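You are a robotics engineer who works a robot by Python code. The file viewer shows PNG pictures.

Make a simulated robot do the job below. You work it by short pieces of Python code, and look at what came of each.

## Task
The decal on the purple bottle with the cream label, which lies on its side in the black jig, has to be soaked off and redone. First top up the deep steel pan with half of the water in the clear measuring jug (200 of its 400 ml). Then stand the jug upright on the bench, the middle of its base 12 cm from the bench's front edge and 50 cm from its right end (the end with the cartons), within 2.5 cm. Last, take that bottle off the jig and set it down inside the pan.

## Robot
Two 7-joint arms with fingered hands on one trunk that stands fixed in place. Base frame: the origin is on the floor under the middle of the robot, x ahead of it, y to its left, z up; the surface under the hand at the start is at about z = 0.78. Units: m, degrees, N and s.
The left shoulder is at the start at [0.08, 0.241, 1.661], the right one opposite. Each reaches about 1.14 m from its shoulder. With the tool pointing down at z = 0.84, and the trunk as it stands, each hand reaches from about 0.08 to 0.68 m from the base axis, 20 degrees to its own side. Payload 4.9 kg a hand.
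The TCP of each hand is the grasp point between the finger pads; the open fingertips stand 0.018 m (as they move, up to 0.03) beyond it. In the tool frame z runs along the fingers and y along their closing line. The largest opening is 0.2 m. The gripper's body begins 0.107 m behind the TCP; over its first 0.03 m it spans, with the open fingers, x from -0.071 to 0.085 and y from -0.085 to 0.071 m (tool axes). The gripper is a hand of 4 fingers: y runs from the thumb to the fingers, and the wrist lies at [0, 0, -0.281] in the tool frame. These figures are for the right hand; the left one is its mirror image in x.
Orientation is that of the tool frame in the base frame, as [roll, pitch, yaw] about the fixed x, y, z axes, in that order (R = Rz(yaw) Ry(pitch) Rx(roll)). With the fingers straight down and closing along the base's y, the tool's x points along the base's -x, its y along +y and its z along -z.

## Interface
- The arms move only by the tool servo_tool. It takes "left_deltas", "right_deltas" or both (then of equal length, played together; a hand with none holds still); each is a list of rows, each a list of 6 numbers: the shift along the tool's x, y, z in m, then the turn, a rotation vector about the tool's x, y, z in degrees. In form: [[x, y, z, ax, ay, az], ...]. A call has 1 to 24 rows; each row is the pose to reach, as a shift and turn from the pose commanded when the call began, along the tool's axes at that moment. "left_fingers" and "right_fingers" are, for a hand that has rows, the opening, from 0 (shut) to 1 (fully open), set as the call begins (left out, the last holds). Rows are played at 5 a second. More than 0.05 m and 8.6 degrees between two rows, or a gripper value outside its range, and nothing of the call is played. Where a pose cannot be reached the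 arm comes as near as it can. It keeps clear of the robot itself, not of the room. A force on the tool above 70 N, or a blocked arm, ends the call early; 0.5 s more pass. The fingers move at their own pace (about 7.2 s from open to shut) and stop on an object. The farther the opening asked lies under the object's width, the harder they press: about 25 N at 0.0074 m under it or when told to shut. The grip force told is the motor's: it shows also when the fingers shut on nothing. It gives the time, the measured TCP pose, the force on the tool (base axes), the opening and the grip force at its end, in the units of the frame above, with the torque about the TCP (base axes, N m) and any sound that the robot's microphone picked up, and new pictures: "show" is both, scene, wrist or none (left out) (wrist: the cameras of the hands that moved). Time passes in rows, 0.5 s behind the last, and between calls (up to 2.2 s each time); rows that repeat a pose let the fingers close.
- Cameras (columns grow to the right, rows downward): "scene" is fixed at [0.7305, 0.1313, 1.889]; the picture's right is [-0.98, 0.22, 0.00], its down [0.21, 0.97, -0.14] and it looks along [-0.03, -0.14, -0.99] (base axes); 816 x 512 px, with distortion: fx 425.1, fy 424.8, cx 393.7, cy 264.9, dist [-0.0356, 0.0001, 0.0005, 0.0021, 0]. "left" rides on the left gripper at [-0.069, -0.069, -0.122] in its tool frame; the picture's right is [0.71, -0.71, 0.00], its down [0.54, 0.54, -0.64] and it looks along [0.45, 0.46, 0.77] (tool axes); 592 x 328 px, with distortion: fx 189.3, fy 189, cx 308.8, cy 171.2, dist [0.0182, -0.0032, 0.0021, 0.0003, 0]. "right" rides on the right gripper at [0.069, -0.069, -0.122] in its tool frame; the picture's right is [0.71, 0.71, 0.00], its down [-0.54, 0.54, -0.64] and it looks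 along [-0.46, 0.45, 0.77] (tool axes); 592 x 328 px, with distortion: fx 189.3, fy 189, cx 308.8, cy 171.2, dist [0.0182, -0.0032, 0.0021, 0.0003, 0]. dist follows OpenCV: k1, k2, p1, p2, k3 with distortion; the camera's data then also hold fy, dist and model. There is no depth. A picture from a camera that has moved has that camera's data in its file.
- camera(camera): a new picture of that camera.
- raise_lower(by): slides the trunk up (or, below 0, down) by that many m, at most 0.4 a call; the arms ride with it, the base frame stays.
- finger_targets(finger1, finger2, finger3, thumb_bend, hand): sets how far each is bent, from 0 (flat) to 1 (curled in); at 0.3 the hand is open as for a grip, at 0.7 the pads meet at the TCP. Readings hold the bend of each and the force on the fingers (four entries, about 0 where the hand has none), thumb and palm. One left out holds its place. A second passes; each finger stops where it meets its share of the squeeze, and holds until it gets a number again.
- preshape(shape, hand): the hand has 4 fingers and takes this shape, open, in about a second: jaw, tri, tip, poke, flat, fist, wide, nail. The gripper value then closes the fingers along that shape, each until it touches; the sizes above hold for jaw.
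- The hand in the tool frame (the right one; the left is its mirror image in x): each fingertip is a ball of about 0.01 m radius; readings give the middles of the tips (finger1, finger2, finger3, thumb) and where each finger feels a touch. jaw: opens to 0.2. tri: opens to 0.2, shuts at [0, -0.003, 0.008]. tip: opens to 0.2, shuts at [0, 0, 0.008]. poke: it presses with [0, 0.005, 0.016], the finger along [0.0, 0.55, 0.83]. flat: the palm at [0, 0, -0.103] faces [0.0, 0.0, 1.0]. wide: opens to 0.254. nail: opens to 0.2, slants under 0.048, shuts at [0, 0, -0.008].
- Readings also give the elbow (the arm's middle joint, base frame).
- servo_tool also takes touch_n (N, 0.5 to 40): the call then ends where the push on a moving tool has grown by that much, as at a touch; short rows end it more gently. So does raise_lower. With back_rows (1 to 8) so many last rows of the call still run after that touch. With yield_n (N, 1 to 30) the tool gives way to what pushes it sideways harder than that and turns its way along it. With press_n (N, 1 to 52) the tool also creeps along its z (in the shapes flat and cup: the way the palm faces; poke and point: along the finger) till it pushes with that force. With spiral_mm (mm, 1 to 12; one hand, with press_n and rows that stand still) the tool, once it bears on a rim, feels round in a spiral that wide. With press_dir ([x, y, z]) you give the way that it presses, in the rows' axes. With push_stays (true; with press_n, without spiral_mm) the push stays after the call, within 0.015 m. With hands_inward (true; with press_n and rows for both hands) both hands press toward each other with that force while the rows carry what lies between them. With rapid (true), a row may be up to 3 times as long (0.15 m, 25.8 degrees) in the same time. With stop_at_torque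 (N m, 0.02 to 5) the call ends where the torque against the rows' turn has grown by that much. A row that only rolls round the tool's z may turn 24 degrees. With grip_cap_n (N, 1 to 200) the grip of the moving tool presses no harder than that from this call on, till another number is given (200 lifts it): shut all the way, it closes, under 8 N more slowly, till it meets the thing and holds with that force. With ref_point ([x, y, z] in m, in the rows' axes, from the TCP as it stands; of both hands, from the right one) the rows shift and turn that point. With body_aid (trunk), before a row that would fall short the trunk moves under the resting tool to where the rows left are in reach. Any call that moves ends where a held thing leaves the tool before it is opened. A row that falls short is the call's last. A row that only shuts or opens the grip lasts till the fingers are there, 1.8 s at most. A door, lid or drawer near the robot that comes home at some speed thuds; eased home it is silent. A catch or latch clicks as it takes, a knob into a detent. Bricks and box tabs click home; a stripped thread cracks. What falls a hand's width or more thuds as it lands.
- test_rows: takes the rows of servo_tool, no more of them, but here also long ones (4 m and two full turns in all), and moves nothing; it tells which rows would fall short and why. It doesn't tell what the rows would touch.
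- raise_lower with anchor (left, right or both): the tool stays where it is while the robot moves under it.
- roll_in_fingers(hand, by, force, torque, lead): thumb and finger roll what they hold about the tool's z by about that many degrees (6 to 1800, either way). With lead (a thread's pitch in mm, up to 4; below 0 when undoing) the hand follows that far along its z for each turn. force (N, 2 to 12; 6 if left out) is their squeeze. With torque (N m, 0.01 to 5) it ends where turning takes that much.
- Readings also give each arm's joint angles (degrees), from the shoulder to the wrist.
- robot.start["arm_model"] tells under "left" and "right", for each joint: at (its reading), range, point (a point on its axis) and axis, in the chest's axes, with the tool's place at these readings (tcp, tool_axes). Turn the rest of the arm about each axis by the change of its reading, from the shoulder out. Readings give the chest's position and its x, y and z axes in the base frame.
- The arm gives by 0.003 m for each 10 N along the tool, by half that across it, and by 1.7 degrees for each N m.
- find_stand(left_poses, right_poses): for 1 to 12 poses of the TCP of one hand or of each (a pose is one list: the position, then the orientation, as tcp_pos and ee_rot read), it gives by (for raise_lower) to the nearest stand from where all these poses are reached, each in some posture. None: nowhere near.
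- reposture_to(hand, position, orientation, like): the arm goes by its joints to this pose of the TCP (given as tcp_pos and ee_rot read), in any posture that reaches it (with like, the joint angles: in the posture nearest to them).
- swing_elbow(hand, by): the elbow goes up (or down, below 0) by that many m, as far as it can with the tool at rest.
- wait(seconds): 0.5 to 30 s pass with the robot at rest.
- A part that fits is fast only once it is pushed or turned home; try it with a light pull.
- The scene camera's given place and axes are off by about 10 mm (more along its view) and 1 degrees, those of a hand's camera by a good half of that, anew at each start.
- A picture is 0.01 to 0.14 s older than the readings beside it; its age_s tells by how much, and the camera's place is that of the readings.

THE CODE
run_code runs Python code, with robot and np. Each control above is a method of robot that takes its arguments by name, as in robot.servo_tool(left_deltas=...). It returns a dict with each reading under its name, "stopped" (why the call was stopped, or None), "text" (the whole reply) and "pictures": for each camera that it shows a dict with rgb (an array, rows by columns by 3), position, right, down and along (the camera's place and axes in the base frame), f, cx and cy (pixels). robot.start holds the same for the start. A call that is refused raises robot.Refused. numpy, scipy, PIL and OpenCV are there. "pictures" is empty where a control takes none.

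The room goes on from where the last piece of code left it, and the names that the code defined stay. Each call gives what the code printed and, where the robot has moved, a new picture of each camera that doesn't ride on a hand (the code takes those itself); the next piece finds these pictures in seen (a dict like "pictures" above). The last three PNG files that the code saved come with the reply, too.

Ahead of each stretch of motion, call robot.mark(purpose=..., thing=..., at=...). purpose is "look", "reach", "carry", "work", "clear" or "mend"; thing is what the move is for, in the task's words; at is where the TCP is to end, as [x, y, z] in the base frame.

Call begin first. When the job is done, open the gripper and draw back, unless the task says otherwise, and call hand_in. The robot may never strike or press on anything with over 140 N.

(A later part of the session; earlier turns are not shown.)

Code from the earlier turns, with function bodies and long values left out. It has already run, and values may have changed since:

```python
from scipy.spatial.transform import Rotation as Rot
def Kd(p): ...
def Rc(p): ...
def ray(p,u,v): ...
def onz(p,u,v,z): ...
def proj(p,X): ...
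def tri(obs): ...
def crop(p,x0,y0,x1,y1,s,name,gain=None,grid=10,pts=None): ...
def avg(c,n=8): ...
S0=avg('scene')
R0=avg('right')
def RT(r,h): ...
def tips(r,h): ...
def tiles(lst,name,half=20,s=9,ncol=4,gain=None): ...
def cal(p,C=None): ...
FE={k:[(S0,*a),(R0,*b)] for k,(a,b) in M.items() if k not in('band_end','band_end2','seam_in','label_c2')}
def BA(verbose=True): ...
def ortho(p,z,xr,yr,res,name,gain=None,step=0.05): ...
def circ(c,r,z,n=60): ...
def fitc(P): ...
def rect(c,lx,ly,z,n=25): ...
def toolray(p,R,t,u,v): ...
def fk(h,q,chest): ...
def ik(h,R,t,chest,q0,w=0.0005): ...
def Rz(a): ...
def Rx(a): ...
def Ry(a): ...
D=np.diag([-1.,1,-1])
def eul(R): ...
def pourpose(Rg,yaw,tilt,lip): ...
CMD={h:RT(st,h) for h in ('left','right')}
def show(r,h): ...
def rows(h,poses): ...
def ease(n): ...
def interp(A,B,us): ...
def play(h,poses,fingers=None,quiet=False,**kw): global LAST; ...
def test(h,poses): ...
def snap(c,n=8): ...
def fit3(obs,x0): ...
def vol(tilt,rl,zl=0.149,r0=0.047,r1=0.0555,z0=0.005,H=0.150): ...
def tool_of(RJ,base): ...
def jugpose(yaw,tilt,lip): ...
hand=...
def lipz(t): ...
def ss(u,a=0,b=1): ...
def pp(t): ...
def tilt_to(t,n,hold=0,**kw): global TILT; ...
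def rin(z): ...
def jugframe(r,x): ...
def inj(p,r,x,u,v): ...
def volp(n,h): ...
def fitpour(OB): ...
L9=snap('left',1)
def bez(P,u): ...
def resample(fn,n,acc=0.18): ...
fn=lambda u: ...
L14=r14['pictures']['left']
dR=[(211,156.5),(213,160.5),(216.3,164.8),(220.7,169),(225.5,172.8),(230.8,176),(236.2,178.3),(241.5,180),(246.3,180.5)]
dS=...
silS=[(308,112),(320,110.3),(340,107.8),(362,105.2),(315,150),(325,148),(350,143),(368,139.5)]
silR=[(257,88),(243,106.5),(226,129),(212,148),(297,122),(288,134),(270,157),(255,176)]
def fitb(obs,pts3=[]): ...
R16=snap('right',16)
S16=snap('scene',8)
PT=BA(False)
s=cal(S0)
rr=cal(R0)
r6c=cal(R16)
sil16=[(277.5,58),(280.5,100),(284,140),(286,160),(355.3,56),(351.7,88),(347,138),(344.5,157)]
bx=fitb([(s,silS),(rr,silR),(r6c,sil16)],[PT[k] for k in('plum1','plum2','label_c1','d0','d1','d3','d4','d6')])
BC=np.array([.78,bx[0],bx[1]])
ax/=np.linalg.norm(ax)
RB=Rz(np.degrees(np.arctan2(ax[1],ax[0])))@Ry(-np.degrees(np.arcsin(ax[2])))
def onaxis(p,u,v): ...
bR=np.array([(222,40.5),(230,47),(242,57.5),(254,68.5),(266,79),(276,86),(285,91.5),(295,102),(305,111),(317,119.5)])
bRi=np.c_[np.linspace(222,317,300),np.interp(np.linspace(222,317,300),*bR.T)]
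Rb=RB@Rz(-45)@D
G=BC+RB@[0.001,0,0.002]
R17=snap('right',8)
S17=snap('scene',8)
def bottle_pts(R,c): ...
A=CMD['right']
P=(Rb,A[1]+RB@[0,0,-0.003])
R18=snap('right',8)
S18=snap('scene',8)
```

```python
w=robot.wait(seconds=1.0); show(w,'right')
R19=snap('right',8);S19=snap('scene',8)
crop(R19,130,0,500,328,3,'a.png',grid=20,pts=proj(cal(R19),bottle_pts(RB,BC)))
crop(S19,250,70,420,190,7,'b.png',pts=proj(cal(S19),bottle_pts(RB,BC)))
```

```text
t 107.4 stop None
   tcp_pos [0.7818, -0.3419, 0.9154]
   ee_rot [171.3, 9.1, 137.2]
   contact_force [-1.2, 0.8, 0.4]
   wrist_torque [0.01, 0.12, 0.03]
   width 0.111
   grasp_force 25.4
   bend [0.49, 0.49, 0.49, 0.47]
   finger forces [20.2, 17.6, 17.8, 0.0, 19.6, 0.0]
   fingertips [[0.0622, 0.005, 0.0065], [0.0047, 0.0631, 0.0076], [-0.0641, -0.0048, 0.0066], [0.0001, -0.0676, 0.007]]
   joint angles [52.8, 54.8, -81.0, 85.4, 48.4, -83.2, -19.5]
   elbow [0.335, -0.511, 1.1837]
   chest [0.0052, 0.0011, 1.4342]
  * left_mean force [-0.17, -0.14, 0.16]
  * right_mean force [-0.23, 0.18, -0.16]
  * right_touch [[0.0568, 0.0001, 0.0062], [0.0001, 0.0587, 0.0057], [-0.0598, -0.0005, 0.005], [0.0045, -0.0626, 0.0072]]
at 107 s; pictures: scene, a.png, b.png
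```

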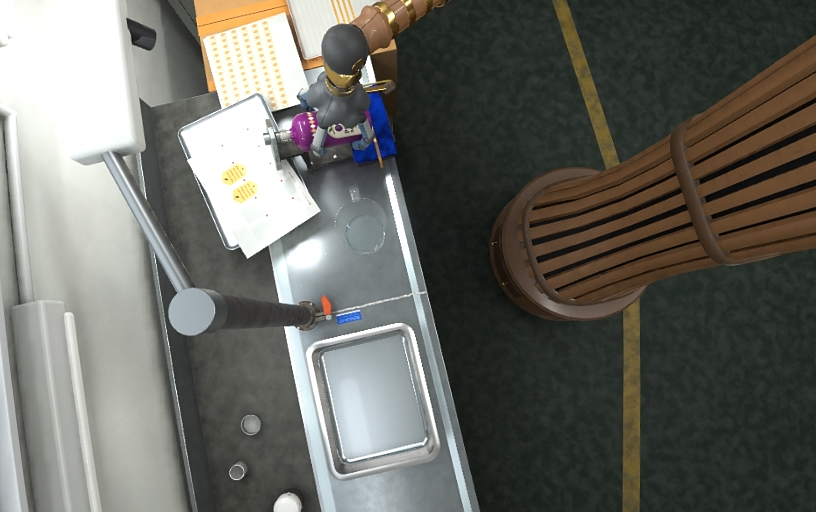

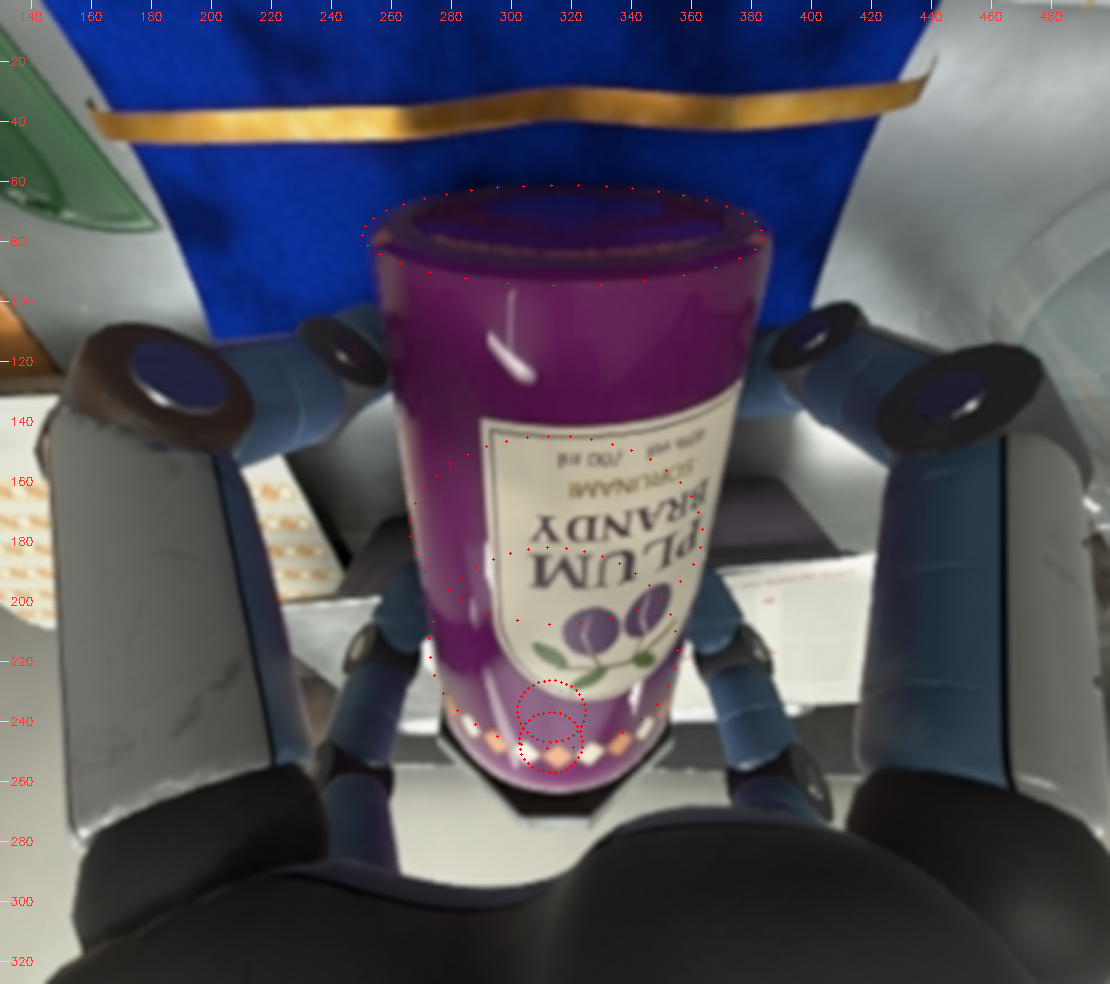

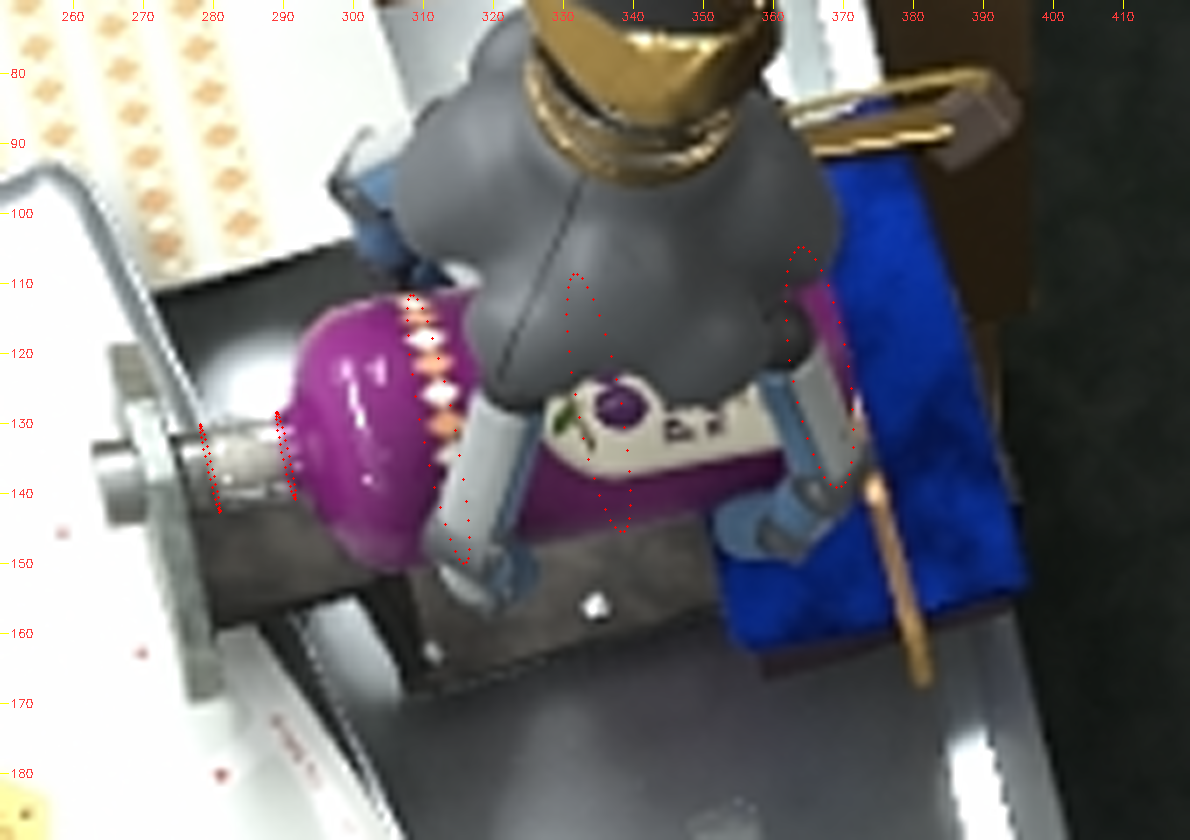

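```python
G0=CMD['right']; MOUTH=BC+RB@[0.125,0,0]
def draw(d):
    lift=0.003*min(1,d/0.004)+0.2*d
    Q=RB@Ry(np.degrees(lift/0.2))@RB.T
    return Q@G0[0], MOUTH+Q@(G0[1]-MOUTH)+RB@[-d,0,0]+np.array([0,0,0.001*min(1,d/0.004)])
robot.mark(purpose='work',thing='purple bottle: draw it off the black jig',at=[float(x) for x in draw(0.055)[1]])
r20=play('right',[draw(d) for d in (0.002,0.005,0.009,0.013,0.017,0.021,0.025)],touch_n=10)
R20=snap('right',4);S20=snap('scene',6)
crop(R20,130,0,500,328,3,'a.png',grid=20)
crop(S20,250,90,350,170,12,'b.png')
```

```text
t 109.9 stop None
   tcp_pos [0.7573, -0.3419, 0.9164]
   ee_rot [172.4, 7.8, 137.4]
   contact_force [-0.2, -0.3, -0.9]
   wrist_torque [0.0, 0.02, -0.01]
   width 0.1112
   grasp_force 25.2
   bend [0.49, 0.49, 0.48, 0.46]
   finger forces [27.9, 24.3, 24.4, 0.0, 27.5, 0.0]
   fingertips [[0.0619, 0.003, 0.0066], [0.0047, 0.0631, 0.0076], [-0.0638, -0.0028, 0.0069], [0.0001, -0.0676, 0.007]]
   joint angles [55.2, 54.0, -81.8, 89.0, 48.6, -86.2, -18.8]
   elbow [0.3187, -0.516, 1.176]
   chest [0.0052, 0.001, 1.4342]
  * right_touch [[0.0582, -0.001, 0.0062], [-0.0005, 0.0589, 0.006], [-0.0595, 0.0017, 0.005], [0.0039, -0.063, 0.0063]]
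  * right joints allow a turn about the tool's z of [220.0, -170.0]
at 110 s; pictures: scene, a.png, b.png
```

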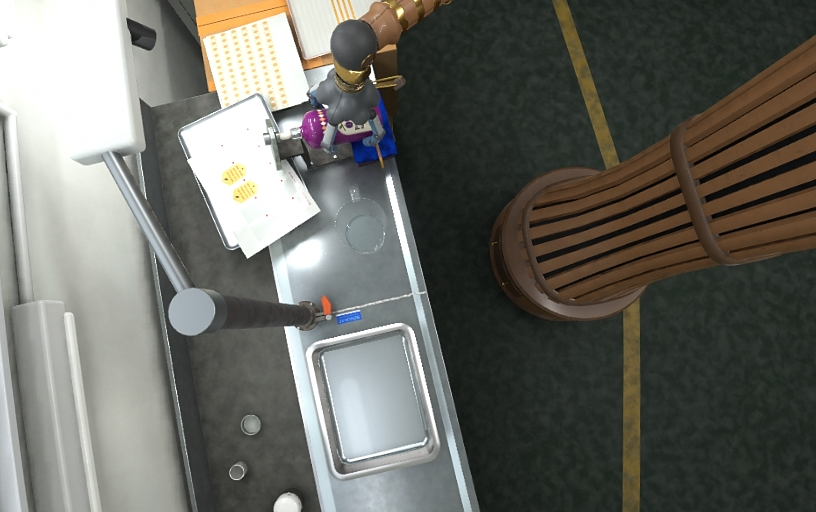

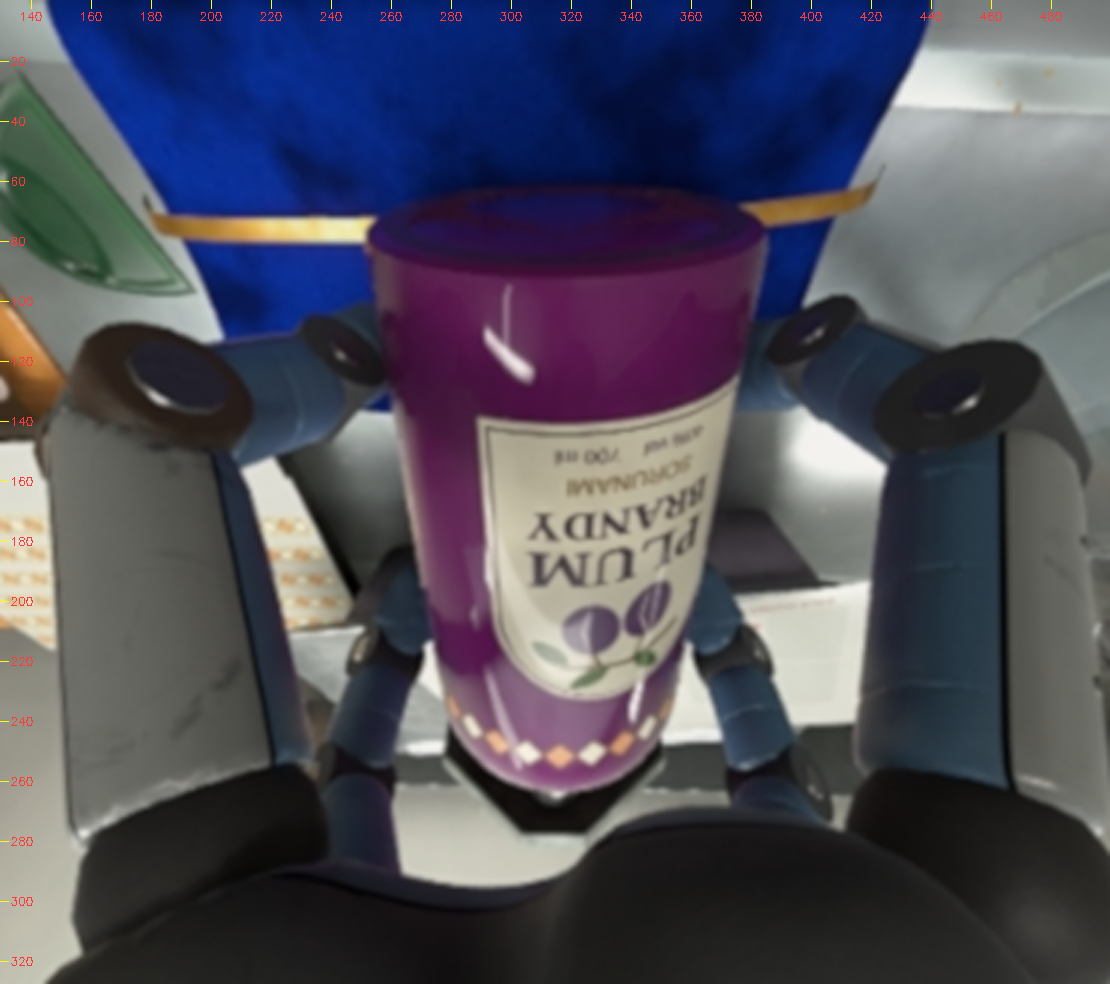

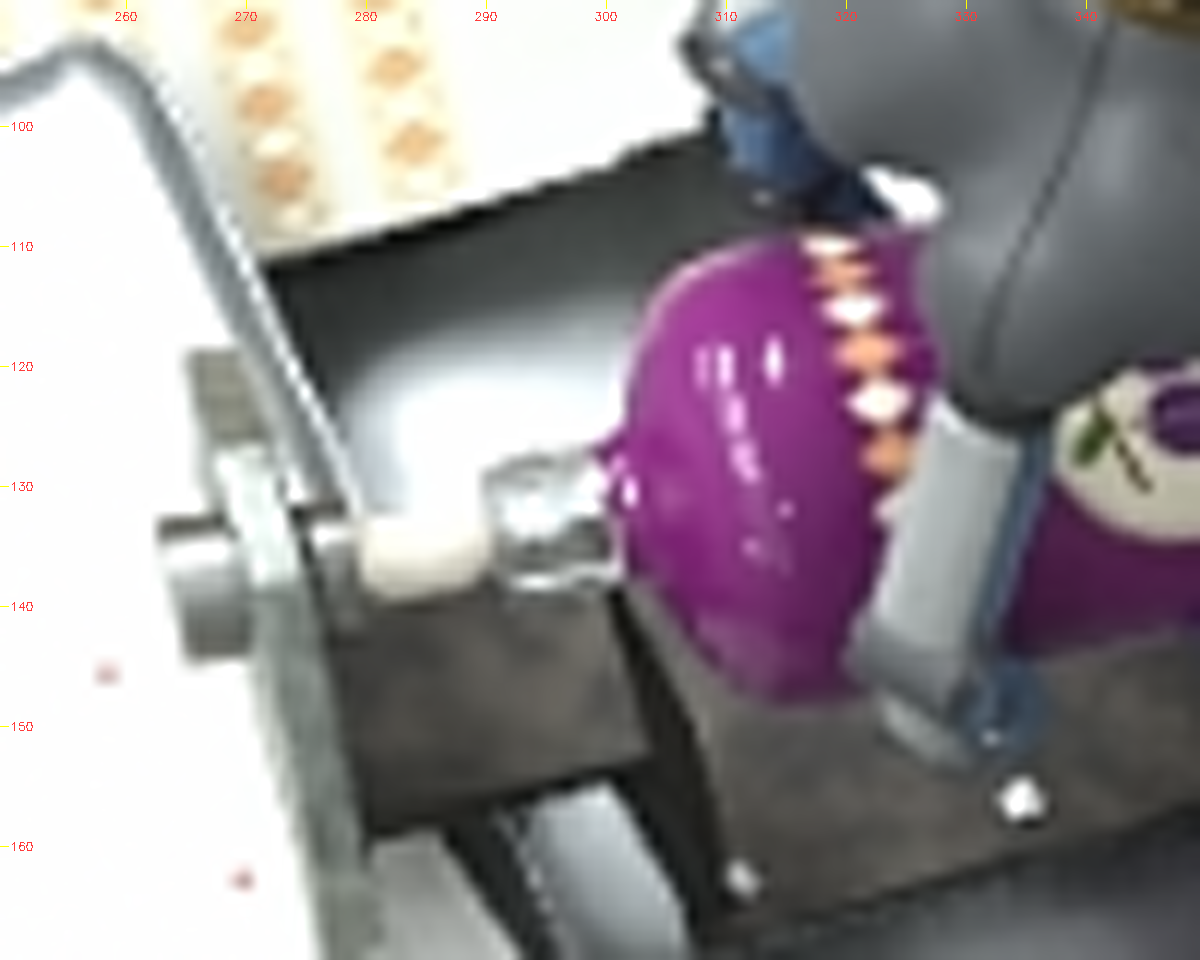

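```python
A=draw(0.040)
RBf=Rz(90)@Ry(-1.5)@Rx(-15); Rf=RBf@Rz(-45)@D; print('tool z',Rf[:,2].round(3))
TF=np.array([0.821,0.265,1.02])
ctrl=[A[1],A[1]+[-0.02,0,0.12],A[1]+[-0.03,0.02,0.135],[0.72,-0.1,1.02],[0.74,0.18,1.02],TF]
fn=lambda u: bez(ctrl,u)
us=resample(fn,22,acc=0.2)
psC=[draw(0.031),A]
for k,u in enumerate(us):
    psC.append((interp(A,(Rf,TF),[ss((k+1)/22,.08,1)])[0][0],fn(u)))
q=np.array(r20['right_joint angles']);c2=np.array(r20['chest position']);prev=CMD['right']
bl=(bottle_pts(RB,BC)-G0[1])@G0[0]
for R,t in psC:
    q,e=ik('right',R,t,c2,q); B=bl@R.T+t
    print(t.round(3),'step',np.linalg.norm(t-prev[1]).round(3),np.degrees(Rot.from_matrix(R@prev[0].T).magnitude()).round(1),'low',B[:,2].min().round(3),'xmax',B[:,0].max().round(3),'post',np.hypot(*(np.vstack([B,hand@R.T+t])[:,:2]-[.963,.068]).T).min().round(3),q.round(),round(e,4)); prev=(R,t)
test('right',psC)
L20=snap('left',2); crop(L20,0,0,592,328,2,'a.png',grid=40,pts=proj(cal(L20),circ((.47,.70),.1,.70)))
ortho(S20,0.78,(0.65,1.05),(0.08,0.53),0.0005,'b.png')
```

```text
tool z [ 0.259  0.025 -0.966]
[ 0.751 -0.343  0.914] step 0.006 0.3 low 0.862 xmax 0.88 post 0.372 [ 55.  54. -82.  88.  49. -86. -19.] 0.0
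[ 0.742 -0.343  0.914] step 0.009 0.5 low 0.862 xmax 0.871 post 0.376 [ 56.  54. -82.  89.  49. -87. -19.] 0.0
[ 0.742 -0.343  0.918] step 0.005 0.0 low 0.866 xmax 0.87 post 0.376 [ 56.  54. -82.  90.  49. -87. -19.] 0.0
[ 0.739 -0.343  0.932] step 0.014 0.0 low 0.88 xmax 0.868 post 0.377 [ 56.  54. -82.  91.  50. -89. -18.] 0.0
[ 0.735 -0.341  0.954] step 0.023 0.9 low 0.902 xmax 0.864 post 0.377 [ 56.  56. -81.  93.  51. -91. -18.] 0.0
[ 0.73  -0.333  0.984] step 0.032 2.0 low 0.932 xmax 0.858 post 0.371 [ 56.  57. -80.  97.  52. -93. -18.] 0.0
[ 0.724 -0.305  1.01 ] step 0.038 3.0 low 0.958 xmax 0.852 post 0.349 [ 55.  58. -80. 100.  54. -96. -16.] 0.0
[ 0.722 -0.267  1.021] step 0.04 3.9 low 0.969 xmax 0.849 post 0.317 [ 51.  59. -80. 101.  54. -97. -16.] 0.0
[ 0.722 -0.227  1.026] step 0.04 4.6 low 0.973 xmax 0.848 post 0.274 [ 48.  60. -80. 102.  54. -97. -16.] 0.0
[ 0.724 -0.188  1.027] step 0.04 5.2 low 0.975 xmax 0.846 post 0.232 [ 44.  61. -81. 102.  54. -97. -17.] 0.0
[ 0.726 -0.148  1.028] step 0.04 5.7 low 0.976 xmax 0.844 post 0.195 [ 40.  62. -81. 101.  54. -96. -19.] 0.0
[ 0.728 -0.108  1.027] step 0.04 6.1 low 0.976 xmax 0.841 post 0.165 [ 35.  63. -82.  99.  54. -96. -22.] 0.0
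[ 0.732 -0.069  1.026] step 0.04 6.3 low 0.976 xmax 0.837 post 0.141 [ 31.  64. -82.  97.  54. -94. -25.] 0.0
[ 0.736 -0.029  1.025] step 0.04 6.4 low 0.975 xmax 0.832 post 0.131 [ 26.  65. -82.  94.  54. -93. -29.] 0.0
[0.741 0.01  1.024] step 0.04 6.4 low 0.975 xmax 0.827 post 0.141 [ 21.  67. -83.  91.  55. -92. -33.] 0.0
[0.747 0.05  1.023] step 0.04 6.3 low 0.975 xmax 0.822 post 0.133 [ 16.  68. -83.  87.  55. -90. -38.] 0.0
[0.754 0.089 1.022] step 0.04 6.0 low 0.976 xmax 0.818 post 0.139 [ 11.  69. -83.  82.  56. -88. -43.] 0.0
[0.762 0.128 1.021] step 0.04 5.6 low 0.976 xmax 0.82 post 0.147 [  6.  71. -83.  76.  57. -86. -48.] 0.0
[0.773 0.166 1.021] step 0.04 5.1 low 0.977 xmax 0.827 post 0.149 [  1.  72. -82.  69.  58. -84. -54.] 0.0
[0.785 0.203 1.02 ] step 0.039 4.5 low 0.977 xmax 0.836 post 0.143 [ -5.  74. -82.  60.  59. -82. -60.] 0.0
[0.798 0.232 1.02 ] step 0.032 3.7 low 0.978 xmax 0.846 post 0.145 [-11.  75. -81.  52.  60. -79. -66.] 0.0
[0.81  0.251 1.02 ] step 0.022 2.8 low 0.979 xmax 0.856 post 0.149 [-16.  76. -80.  43.  61. -77. -72.] 0.0
[0.818 0.262 1.02 ] step 0.013 1.8 low 0.979 xmax 0.862 post 0.152 [-19.  77. -80.  37.  62. -76. -77.] 0.0
[0.821 0.265 1.02 ] step 0.004 0.6 low 0.979 xmax 0.865 post 0.153 [-20.  77. -80.  34.  62. -75. -79.] 0.0
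every row is in reach
right fingertips at the last pose, as now bent (base frame): [[0.777, 0.223, 1.002], [0.775, 0.306, 1.003], [0.867, 0.307, 1.028], [0.867, 0.217, 1.026]]
at 110 s; pictures: scene, a.png, b.png
```

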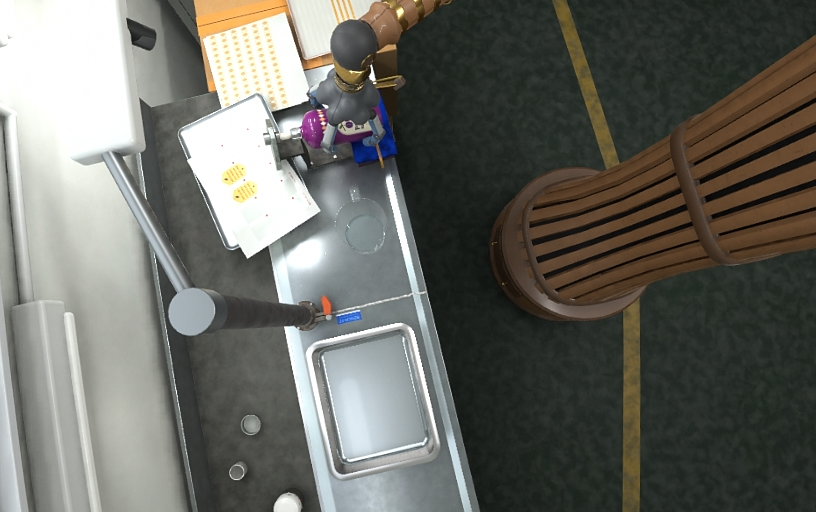

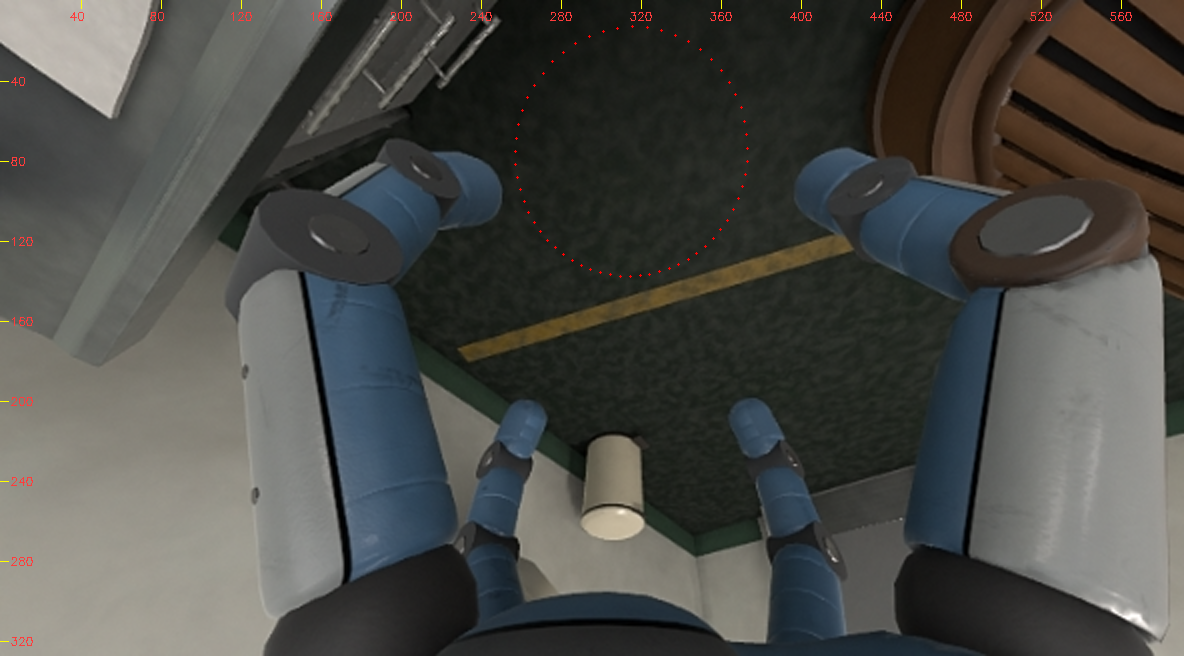

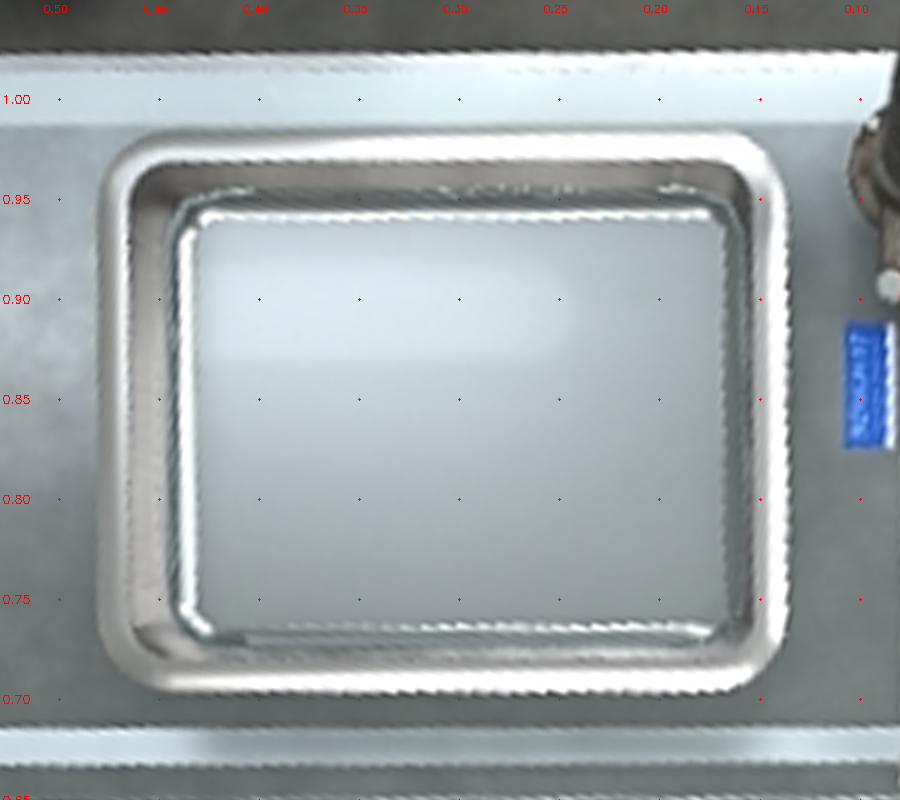

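```python
TF=np.array([0.825,0.268,1.02]); ctrl[-1]=TF
us=resample(fn,22,acc=0.2); psC=[draw(0.031),A]+[(interp(A,(Rf,TF),[ss((k+1)/22,.08,1)])[0][0],fn(u)) for k,u in enumerate(us)]
robot.mark(purpose='carry',thing='purple bottle, into the deep steel pan',at=[0.825,0.268,0.822])
r21=play('right',psC)
R21=snap('right',6);S21=snap('scene',6)
R_,t_=RT(r21,'right')
crop(R21,100,0,540,328,3,'a.png',grid=20,pts=proj(cal(R21),bl@R_.T+t_))
crop(S21,230,50,430,270,5,'b.png',grid=20)
```

```text
t 115.3 stop None
   tcp_pos [0.8233, 0.2678, 1.0228]
   ee_rot [-170.1, 11.5, -134.5]
   contact_force [-0.6, -0.4, -5.4]
   wrist_torque [-0.01, -0.04, 0.02]
   width 0.1112
   grasp_force 24.8
   bend [0.49, 0.49, 0.48, 0.46]
   finger forces [28.8, 27.7, 27.0, 0.0, 28.0, 0.0]
   fingertips [[0.0619, 0.004, 0.0074], [0.0045, 0.0647, 0.0074], [-0.0638, -0.0028, 0.0069], [0.0001, -0.0676, 0.007]]
   joint angles [-19.4, 76.6, -78.7, 36.6, 61.0, -76.1, -77.3]
   elbow [0.4791, -0.0571, 1.342]
   chest [0.006, 0.0042, 1.4356]
  * right_touch [[0.0583, -0.001, 0.0062], [0.0002, 0.0593, 0.0059], [-0.0599, 0.0014, 0.0054], [0.0044, -0.0621, 0.0069]]
  * right joints allow a turn about the tool's z of [260.0, -90.0]
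at 115 s; pictures: scene, a.png, b.png
```

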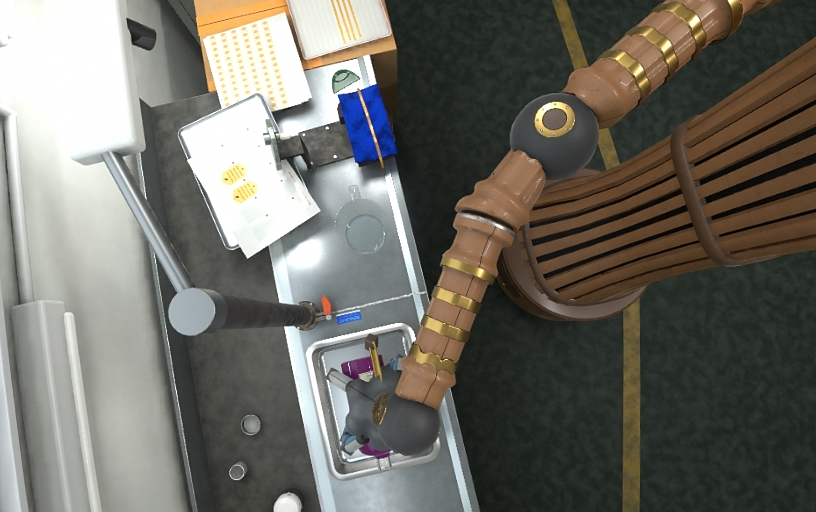

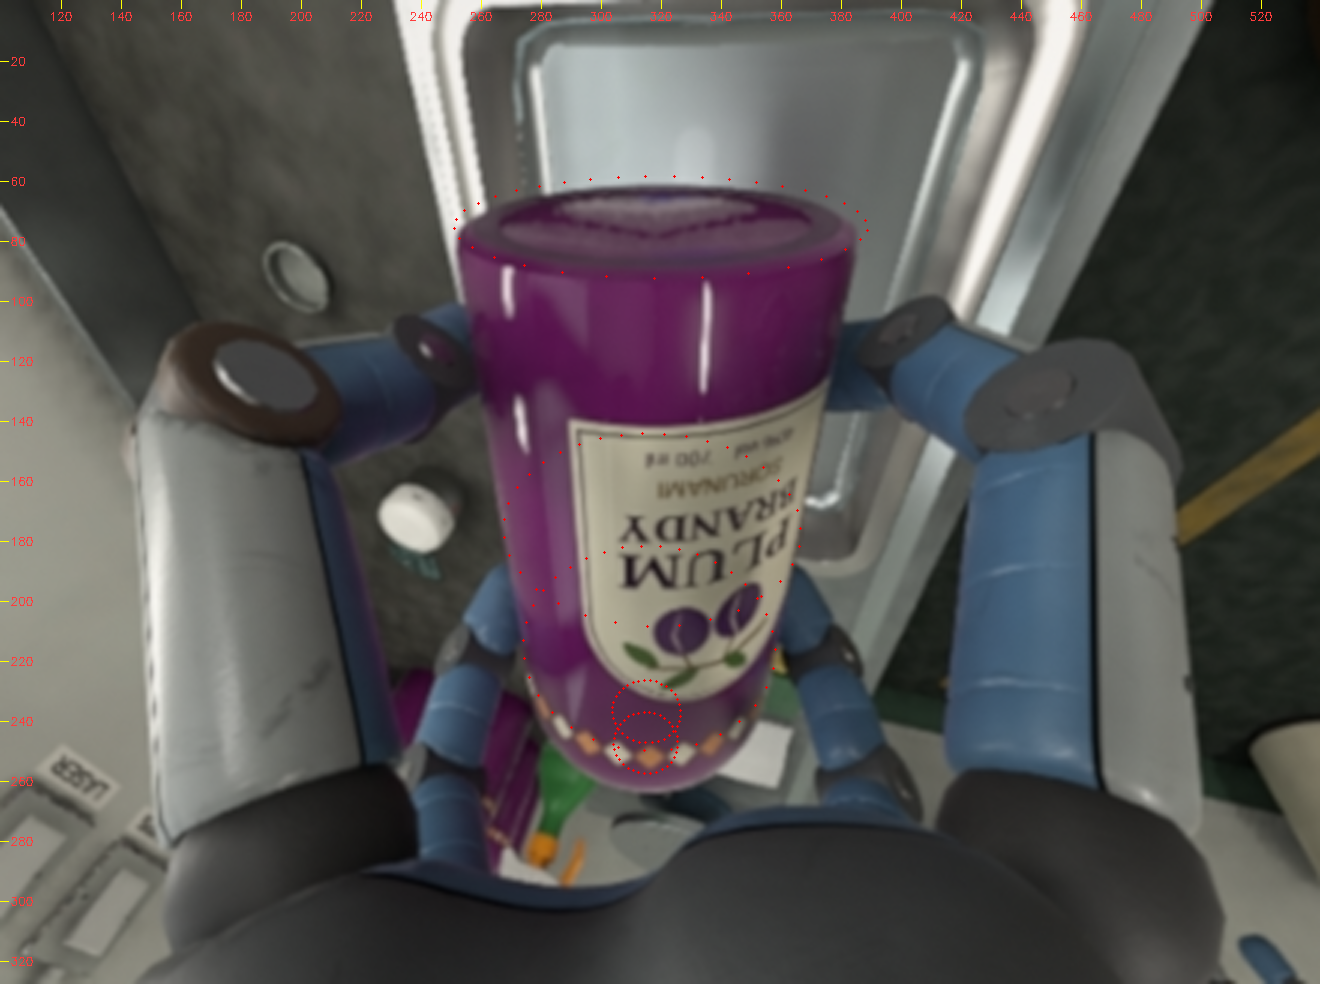

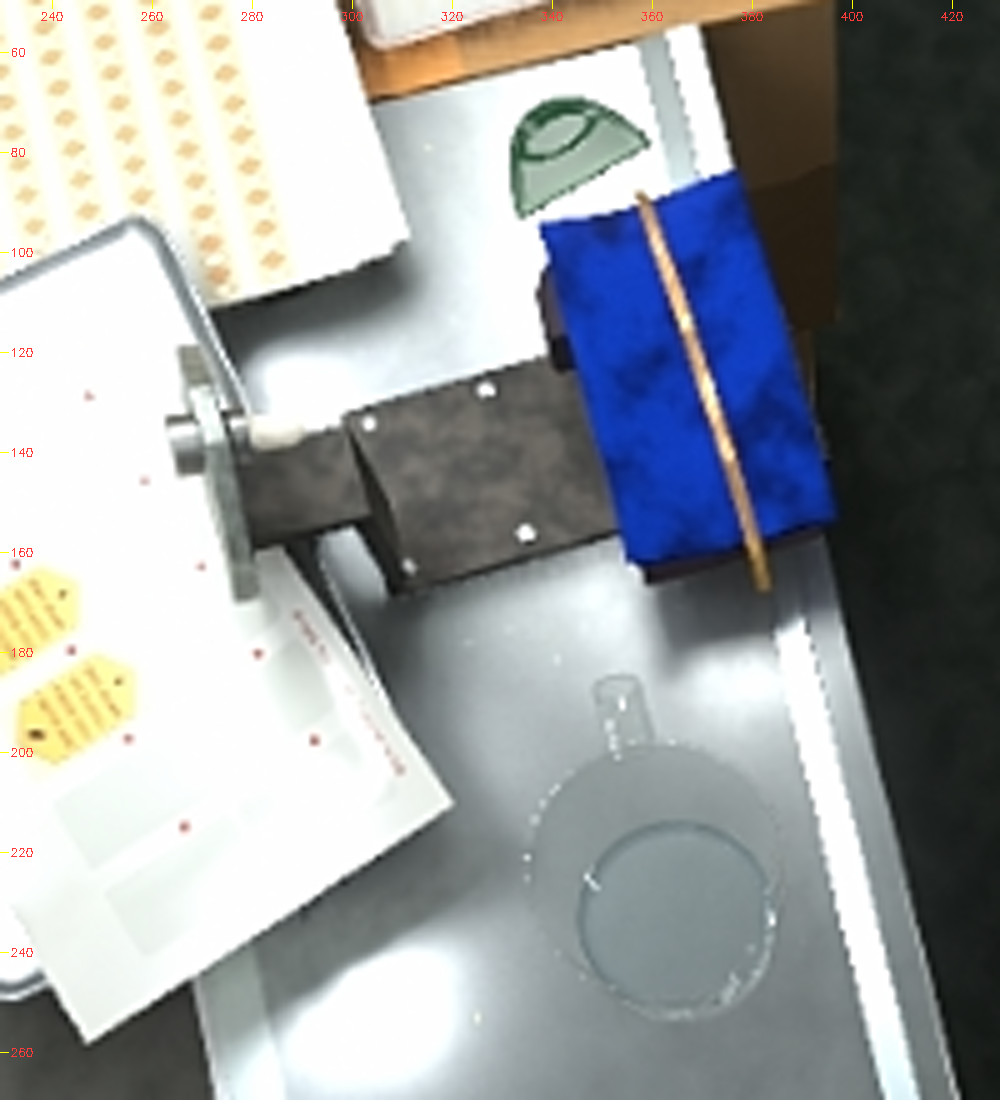

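```python
r22=robot.raise_lower(by=-0.172); LAST=r22; show(r22,'right'); print(r22['left_tcp_pos'],r22['left_contact_force'])
if not r22['stopped']:
    CMD['right']=(Rf,TF-[0,0,0.172]); CMD['left']=(CMD['left'][0],CMD['left'][1]-[0,0,0.172])
    A2=CMD['right']
    r23=play('right',[(Rf,A2[1]-[0,0,d]) for d in (0.003,0.007,0.011,0.015,0.018,0.021,0.023,0.025,0.027,0.029,0.031,0.033,0.035,0.037)],touch_n=5.0)
R23=snap('right',4);S23=snap('scene',6)
crop(R23,100,0,540,328,3,'a.png',grid=20)
crop(S23,280,290,480,490,6,'b.png',grid=20)
```

```text
t 118.0 stop None
   tcp_pos [0.8239, 0.2672, 0.8501]
   ee_rot [-170.2, 11.4, -134.1]
   contact_force [0.7, 0.2, -6.2]
   wrist_torque [-0.02, -0.01, -0.02]
   width 0.1112
   grasp_force 25.6
   bend [0.49, 0.49, 0.48, 0.46]
   finger forces [28.8, 27.8, 26.9, 0.0, 28.0, 0.1]
   fingertips [[0.0619, 0.004, 0.0074], [0.0045, 0.0647, 0.0074], [-0.0638, -0.0028, 0.0069], [0.0001, -0.0676, 0.007]]
   joint angles [-19.5, 77.0, -79.7, 36.1, 62.2, -75.7, -77.9]
   elbow [0.4823, -0.0558, 1.1692]
   chest [0.0049, 0.0043, 1.2635]
  * right_touch [[0.0572, -0.001, 0.0056], [-0.0005, 0.0582, 0.0063], [-0.0603, 0.0009, 0.0054], [0.0039, -0.0617, 0.0067]]
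[0.4702, 0.6991, 0.7576] [0.4, 0.4, 0.2]
t 120.5 stop stopped in row 10 (right hand): the force on the tool changed by as much as was asked; the commanded pose now lies on the row's line, as far along as the tool got
   tcp_pos [0.8242, 0.2675, 0.8266]
   ee_rot [-170.1, 11.3, -134.1]
   contact_force [0.7, 0.7, -4.2]
   wrist_torque [-0.13, 0.03, 0.02]
   width 0.1037
   grasp_force 24.9
   bend [0.5, 0.5, 0.5, 0.48]
   finger forces [23.1, 20.3, 19.5, 0.0, 22.2, 0.0]
   fingertips [[0.0591, 0.0096, 0.0067], [0.0061, 0.0598, 0.0071], [-0.0588, -0.008, 0.0071], [-0.0005, -0.0615, 0.0076]]
   joint angles [-21.2, 75.6, -79.3, 32.4, 61.6, -73.5, -79.3]
   elbow [0.4696, -0.0458, 1.1605]
   chest [0.005, 0.0044, 1.2634]
  * right_touch [[0.0553, 0.0056, 0.0056], [0.0018, 0.0558, 0.0061], [-0.0553, -0.0032, 0.0049], [0.0042, -0.0576, 0.0062]]
  * right joints allow a turn about the tool's z of [260.0, -90.0]
  * stopped in row 10 (right hand) the force on the tool changed by as much as was asked; the commanded pose now lies on the row's line, as far along as the tool got
at 120 s; pictures: scene, a.png, b.png
```

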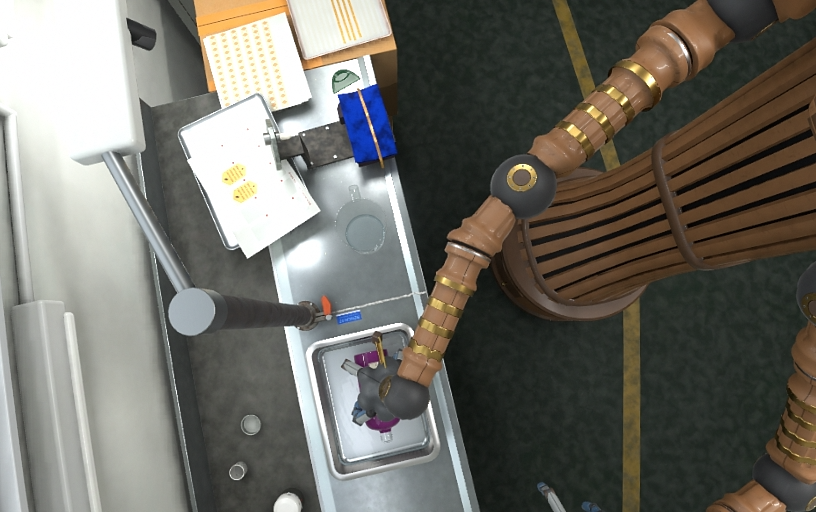

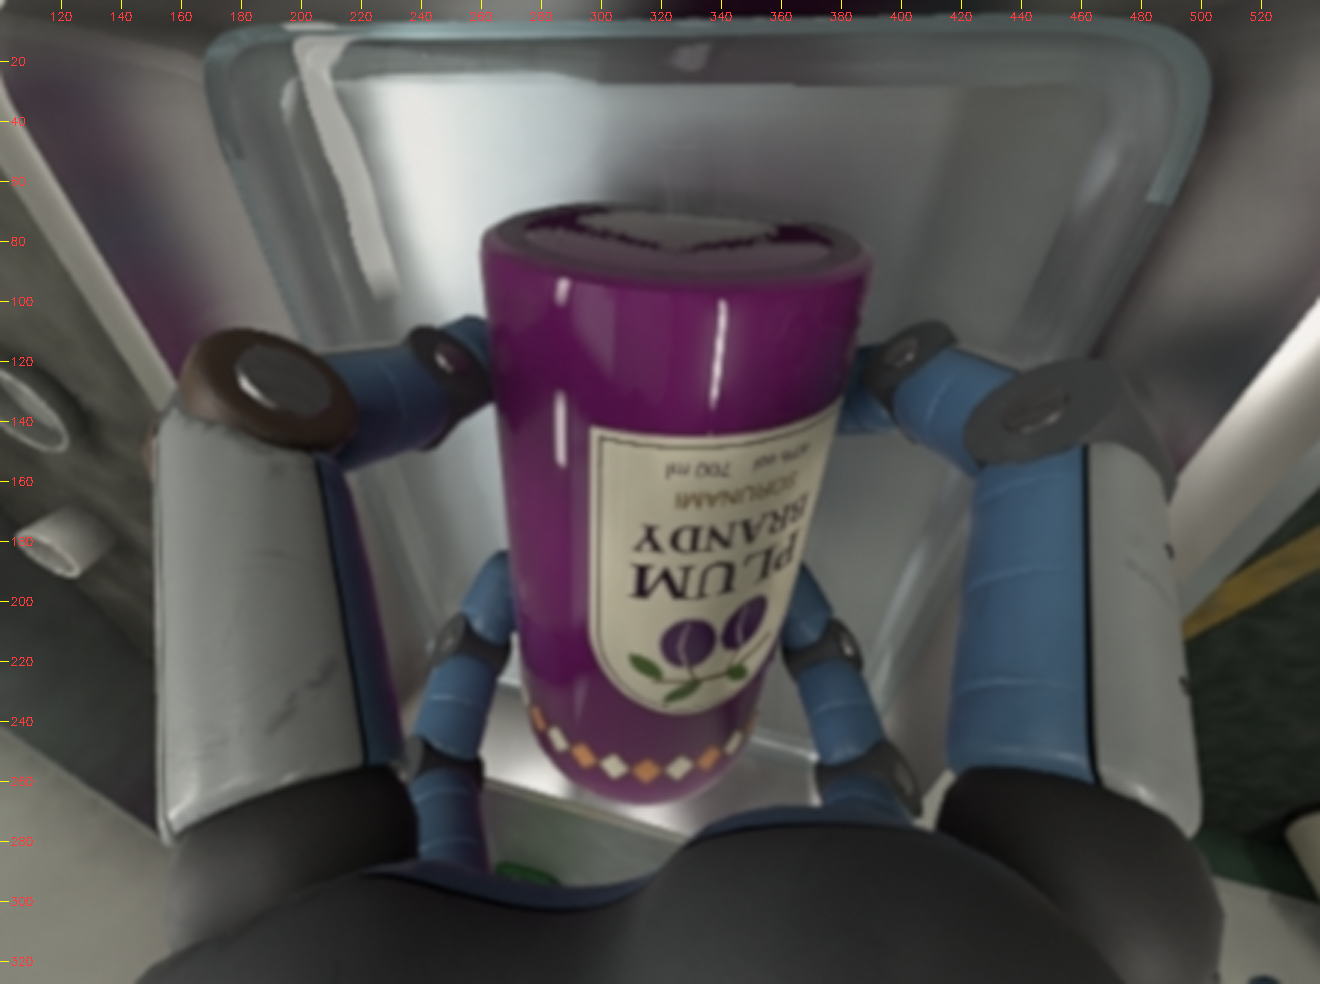

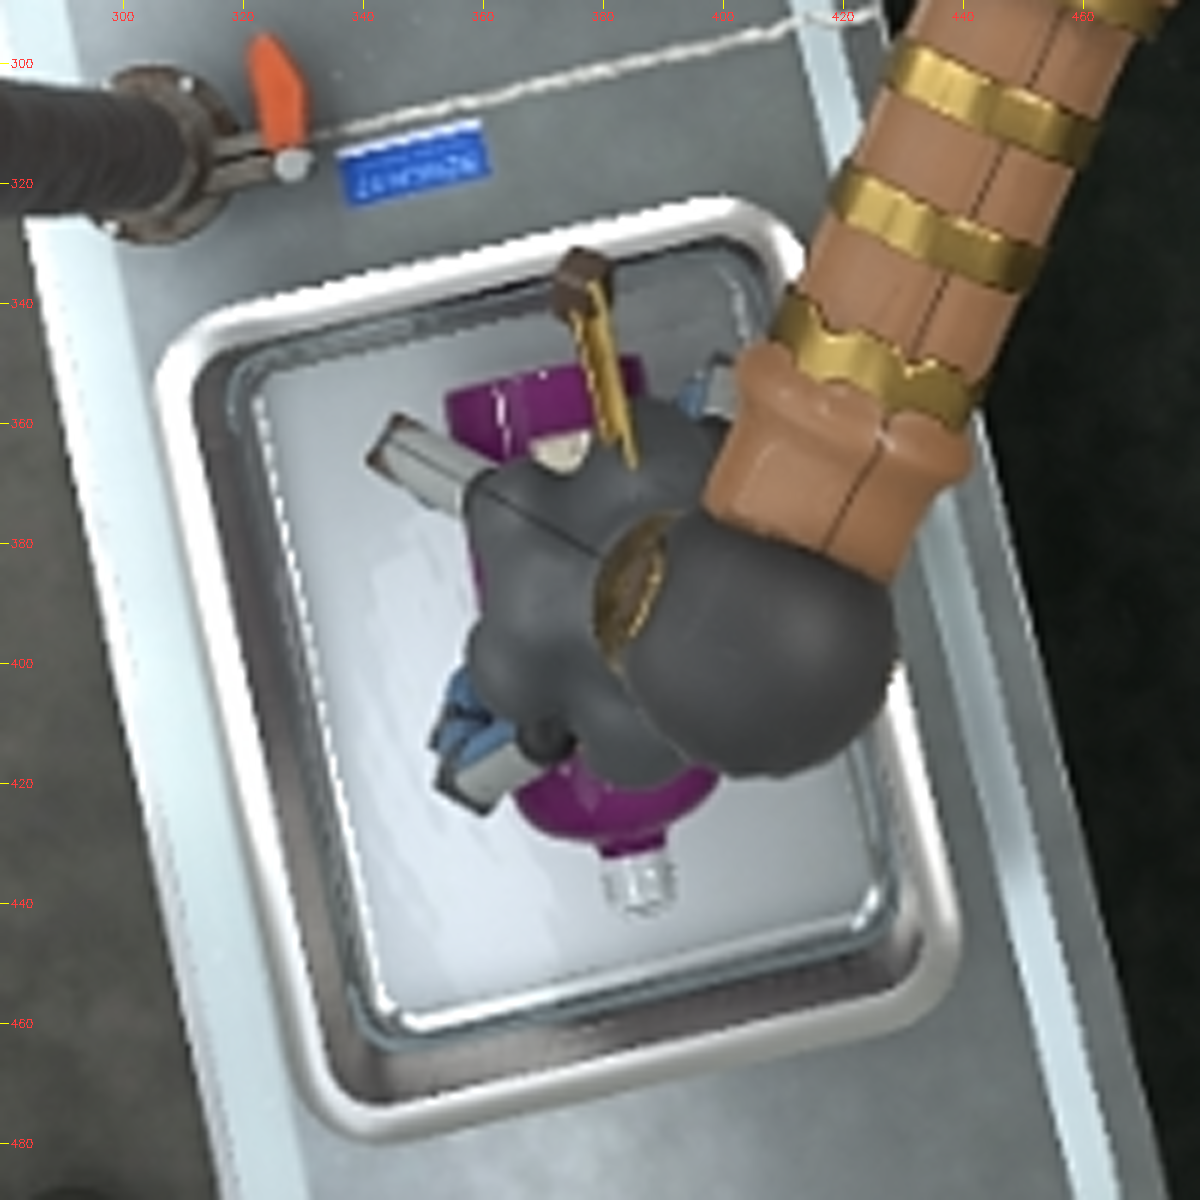

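```python
A3=(Rf,np.array([0.825,0.268,0.8245])); CMD['right']=A3
pv=A3[1]+[0,-0.075,-0.043]
ps=[]
for k in range(1,6):
    Q=Rx(-1.5*min(1,k/4)); ps.append((Q@Rf,pv+Q@(A3[1]-pv)-[0,0,0.0003*k]))
r24=play('right',ps,touch_n=6.0)
R24=snap('right',4)
crop(R24,100,0,540,328,3,'a.png',grid=20)
```

```text
t 121.7 stop None
   tcp_pos [0.8238, 0.2686, 0.8241]
   ee_rot [-168.9, 10.5, -133.8]
   contact_force [-0.4, 1.1, -1.0]
   wrist_torque [-0.28, 0.0, -0.03]
   width 0.103
   grasp_force 24.7
   bend [0.51, 0.5, 0.51, 0.49]
   finger forces [22.8, 20.2, 19.8, 0.1, 22.0, 0.0]
   fingertips [[0.0592, 0.0116, 0.0069], [0.0061, 0.0598, 0.0071], [-0.0588, -0.008, 0.0071], [0.0002, -0.0617, 0.0068]]
   joint angles [-23.3, 75.9, -79.4, 29.0, 61.4, -73.5, -80.5]
   elbow [0.4619, -0.0327, 1.1623]
   chest [0.0045, 0.0044, 1.2635]
  * right_touch [[0.0553, 0.0058, 0.0053], [0.0022, 0.0543, 0.0062], [-0.055, -0.0042, 0.0045], [0.0046, -0.0569, 0.0057]]
  * right joints allow a turn about the tool's z of [260.0, -90.0]
at 122 s; pictures: scene, a.png
```

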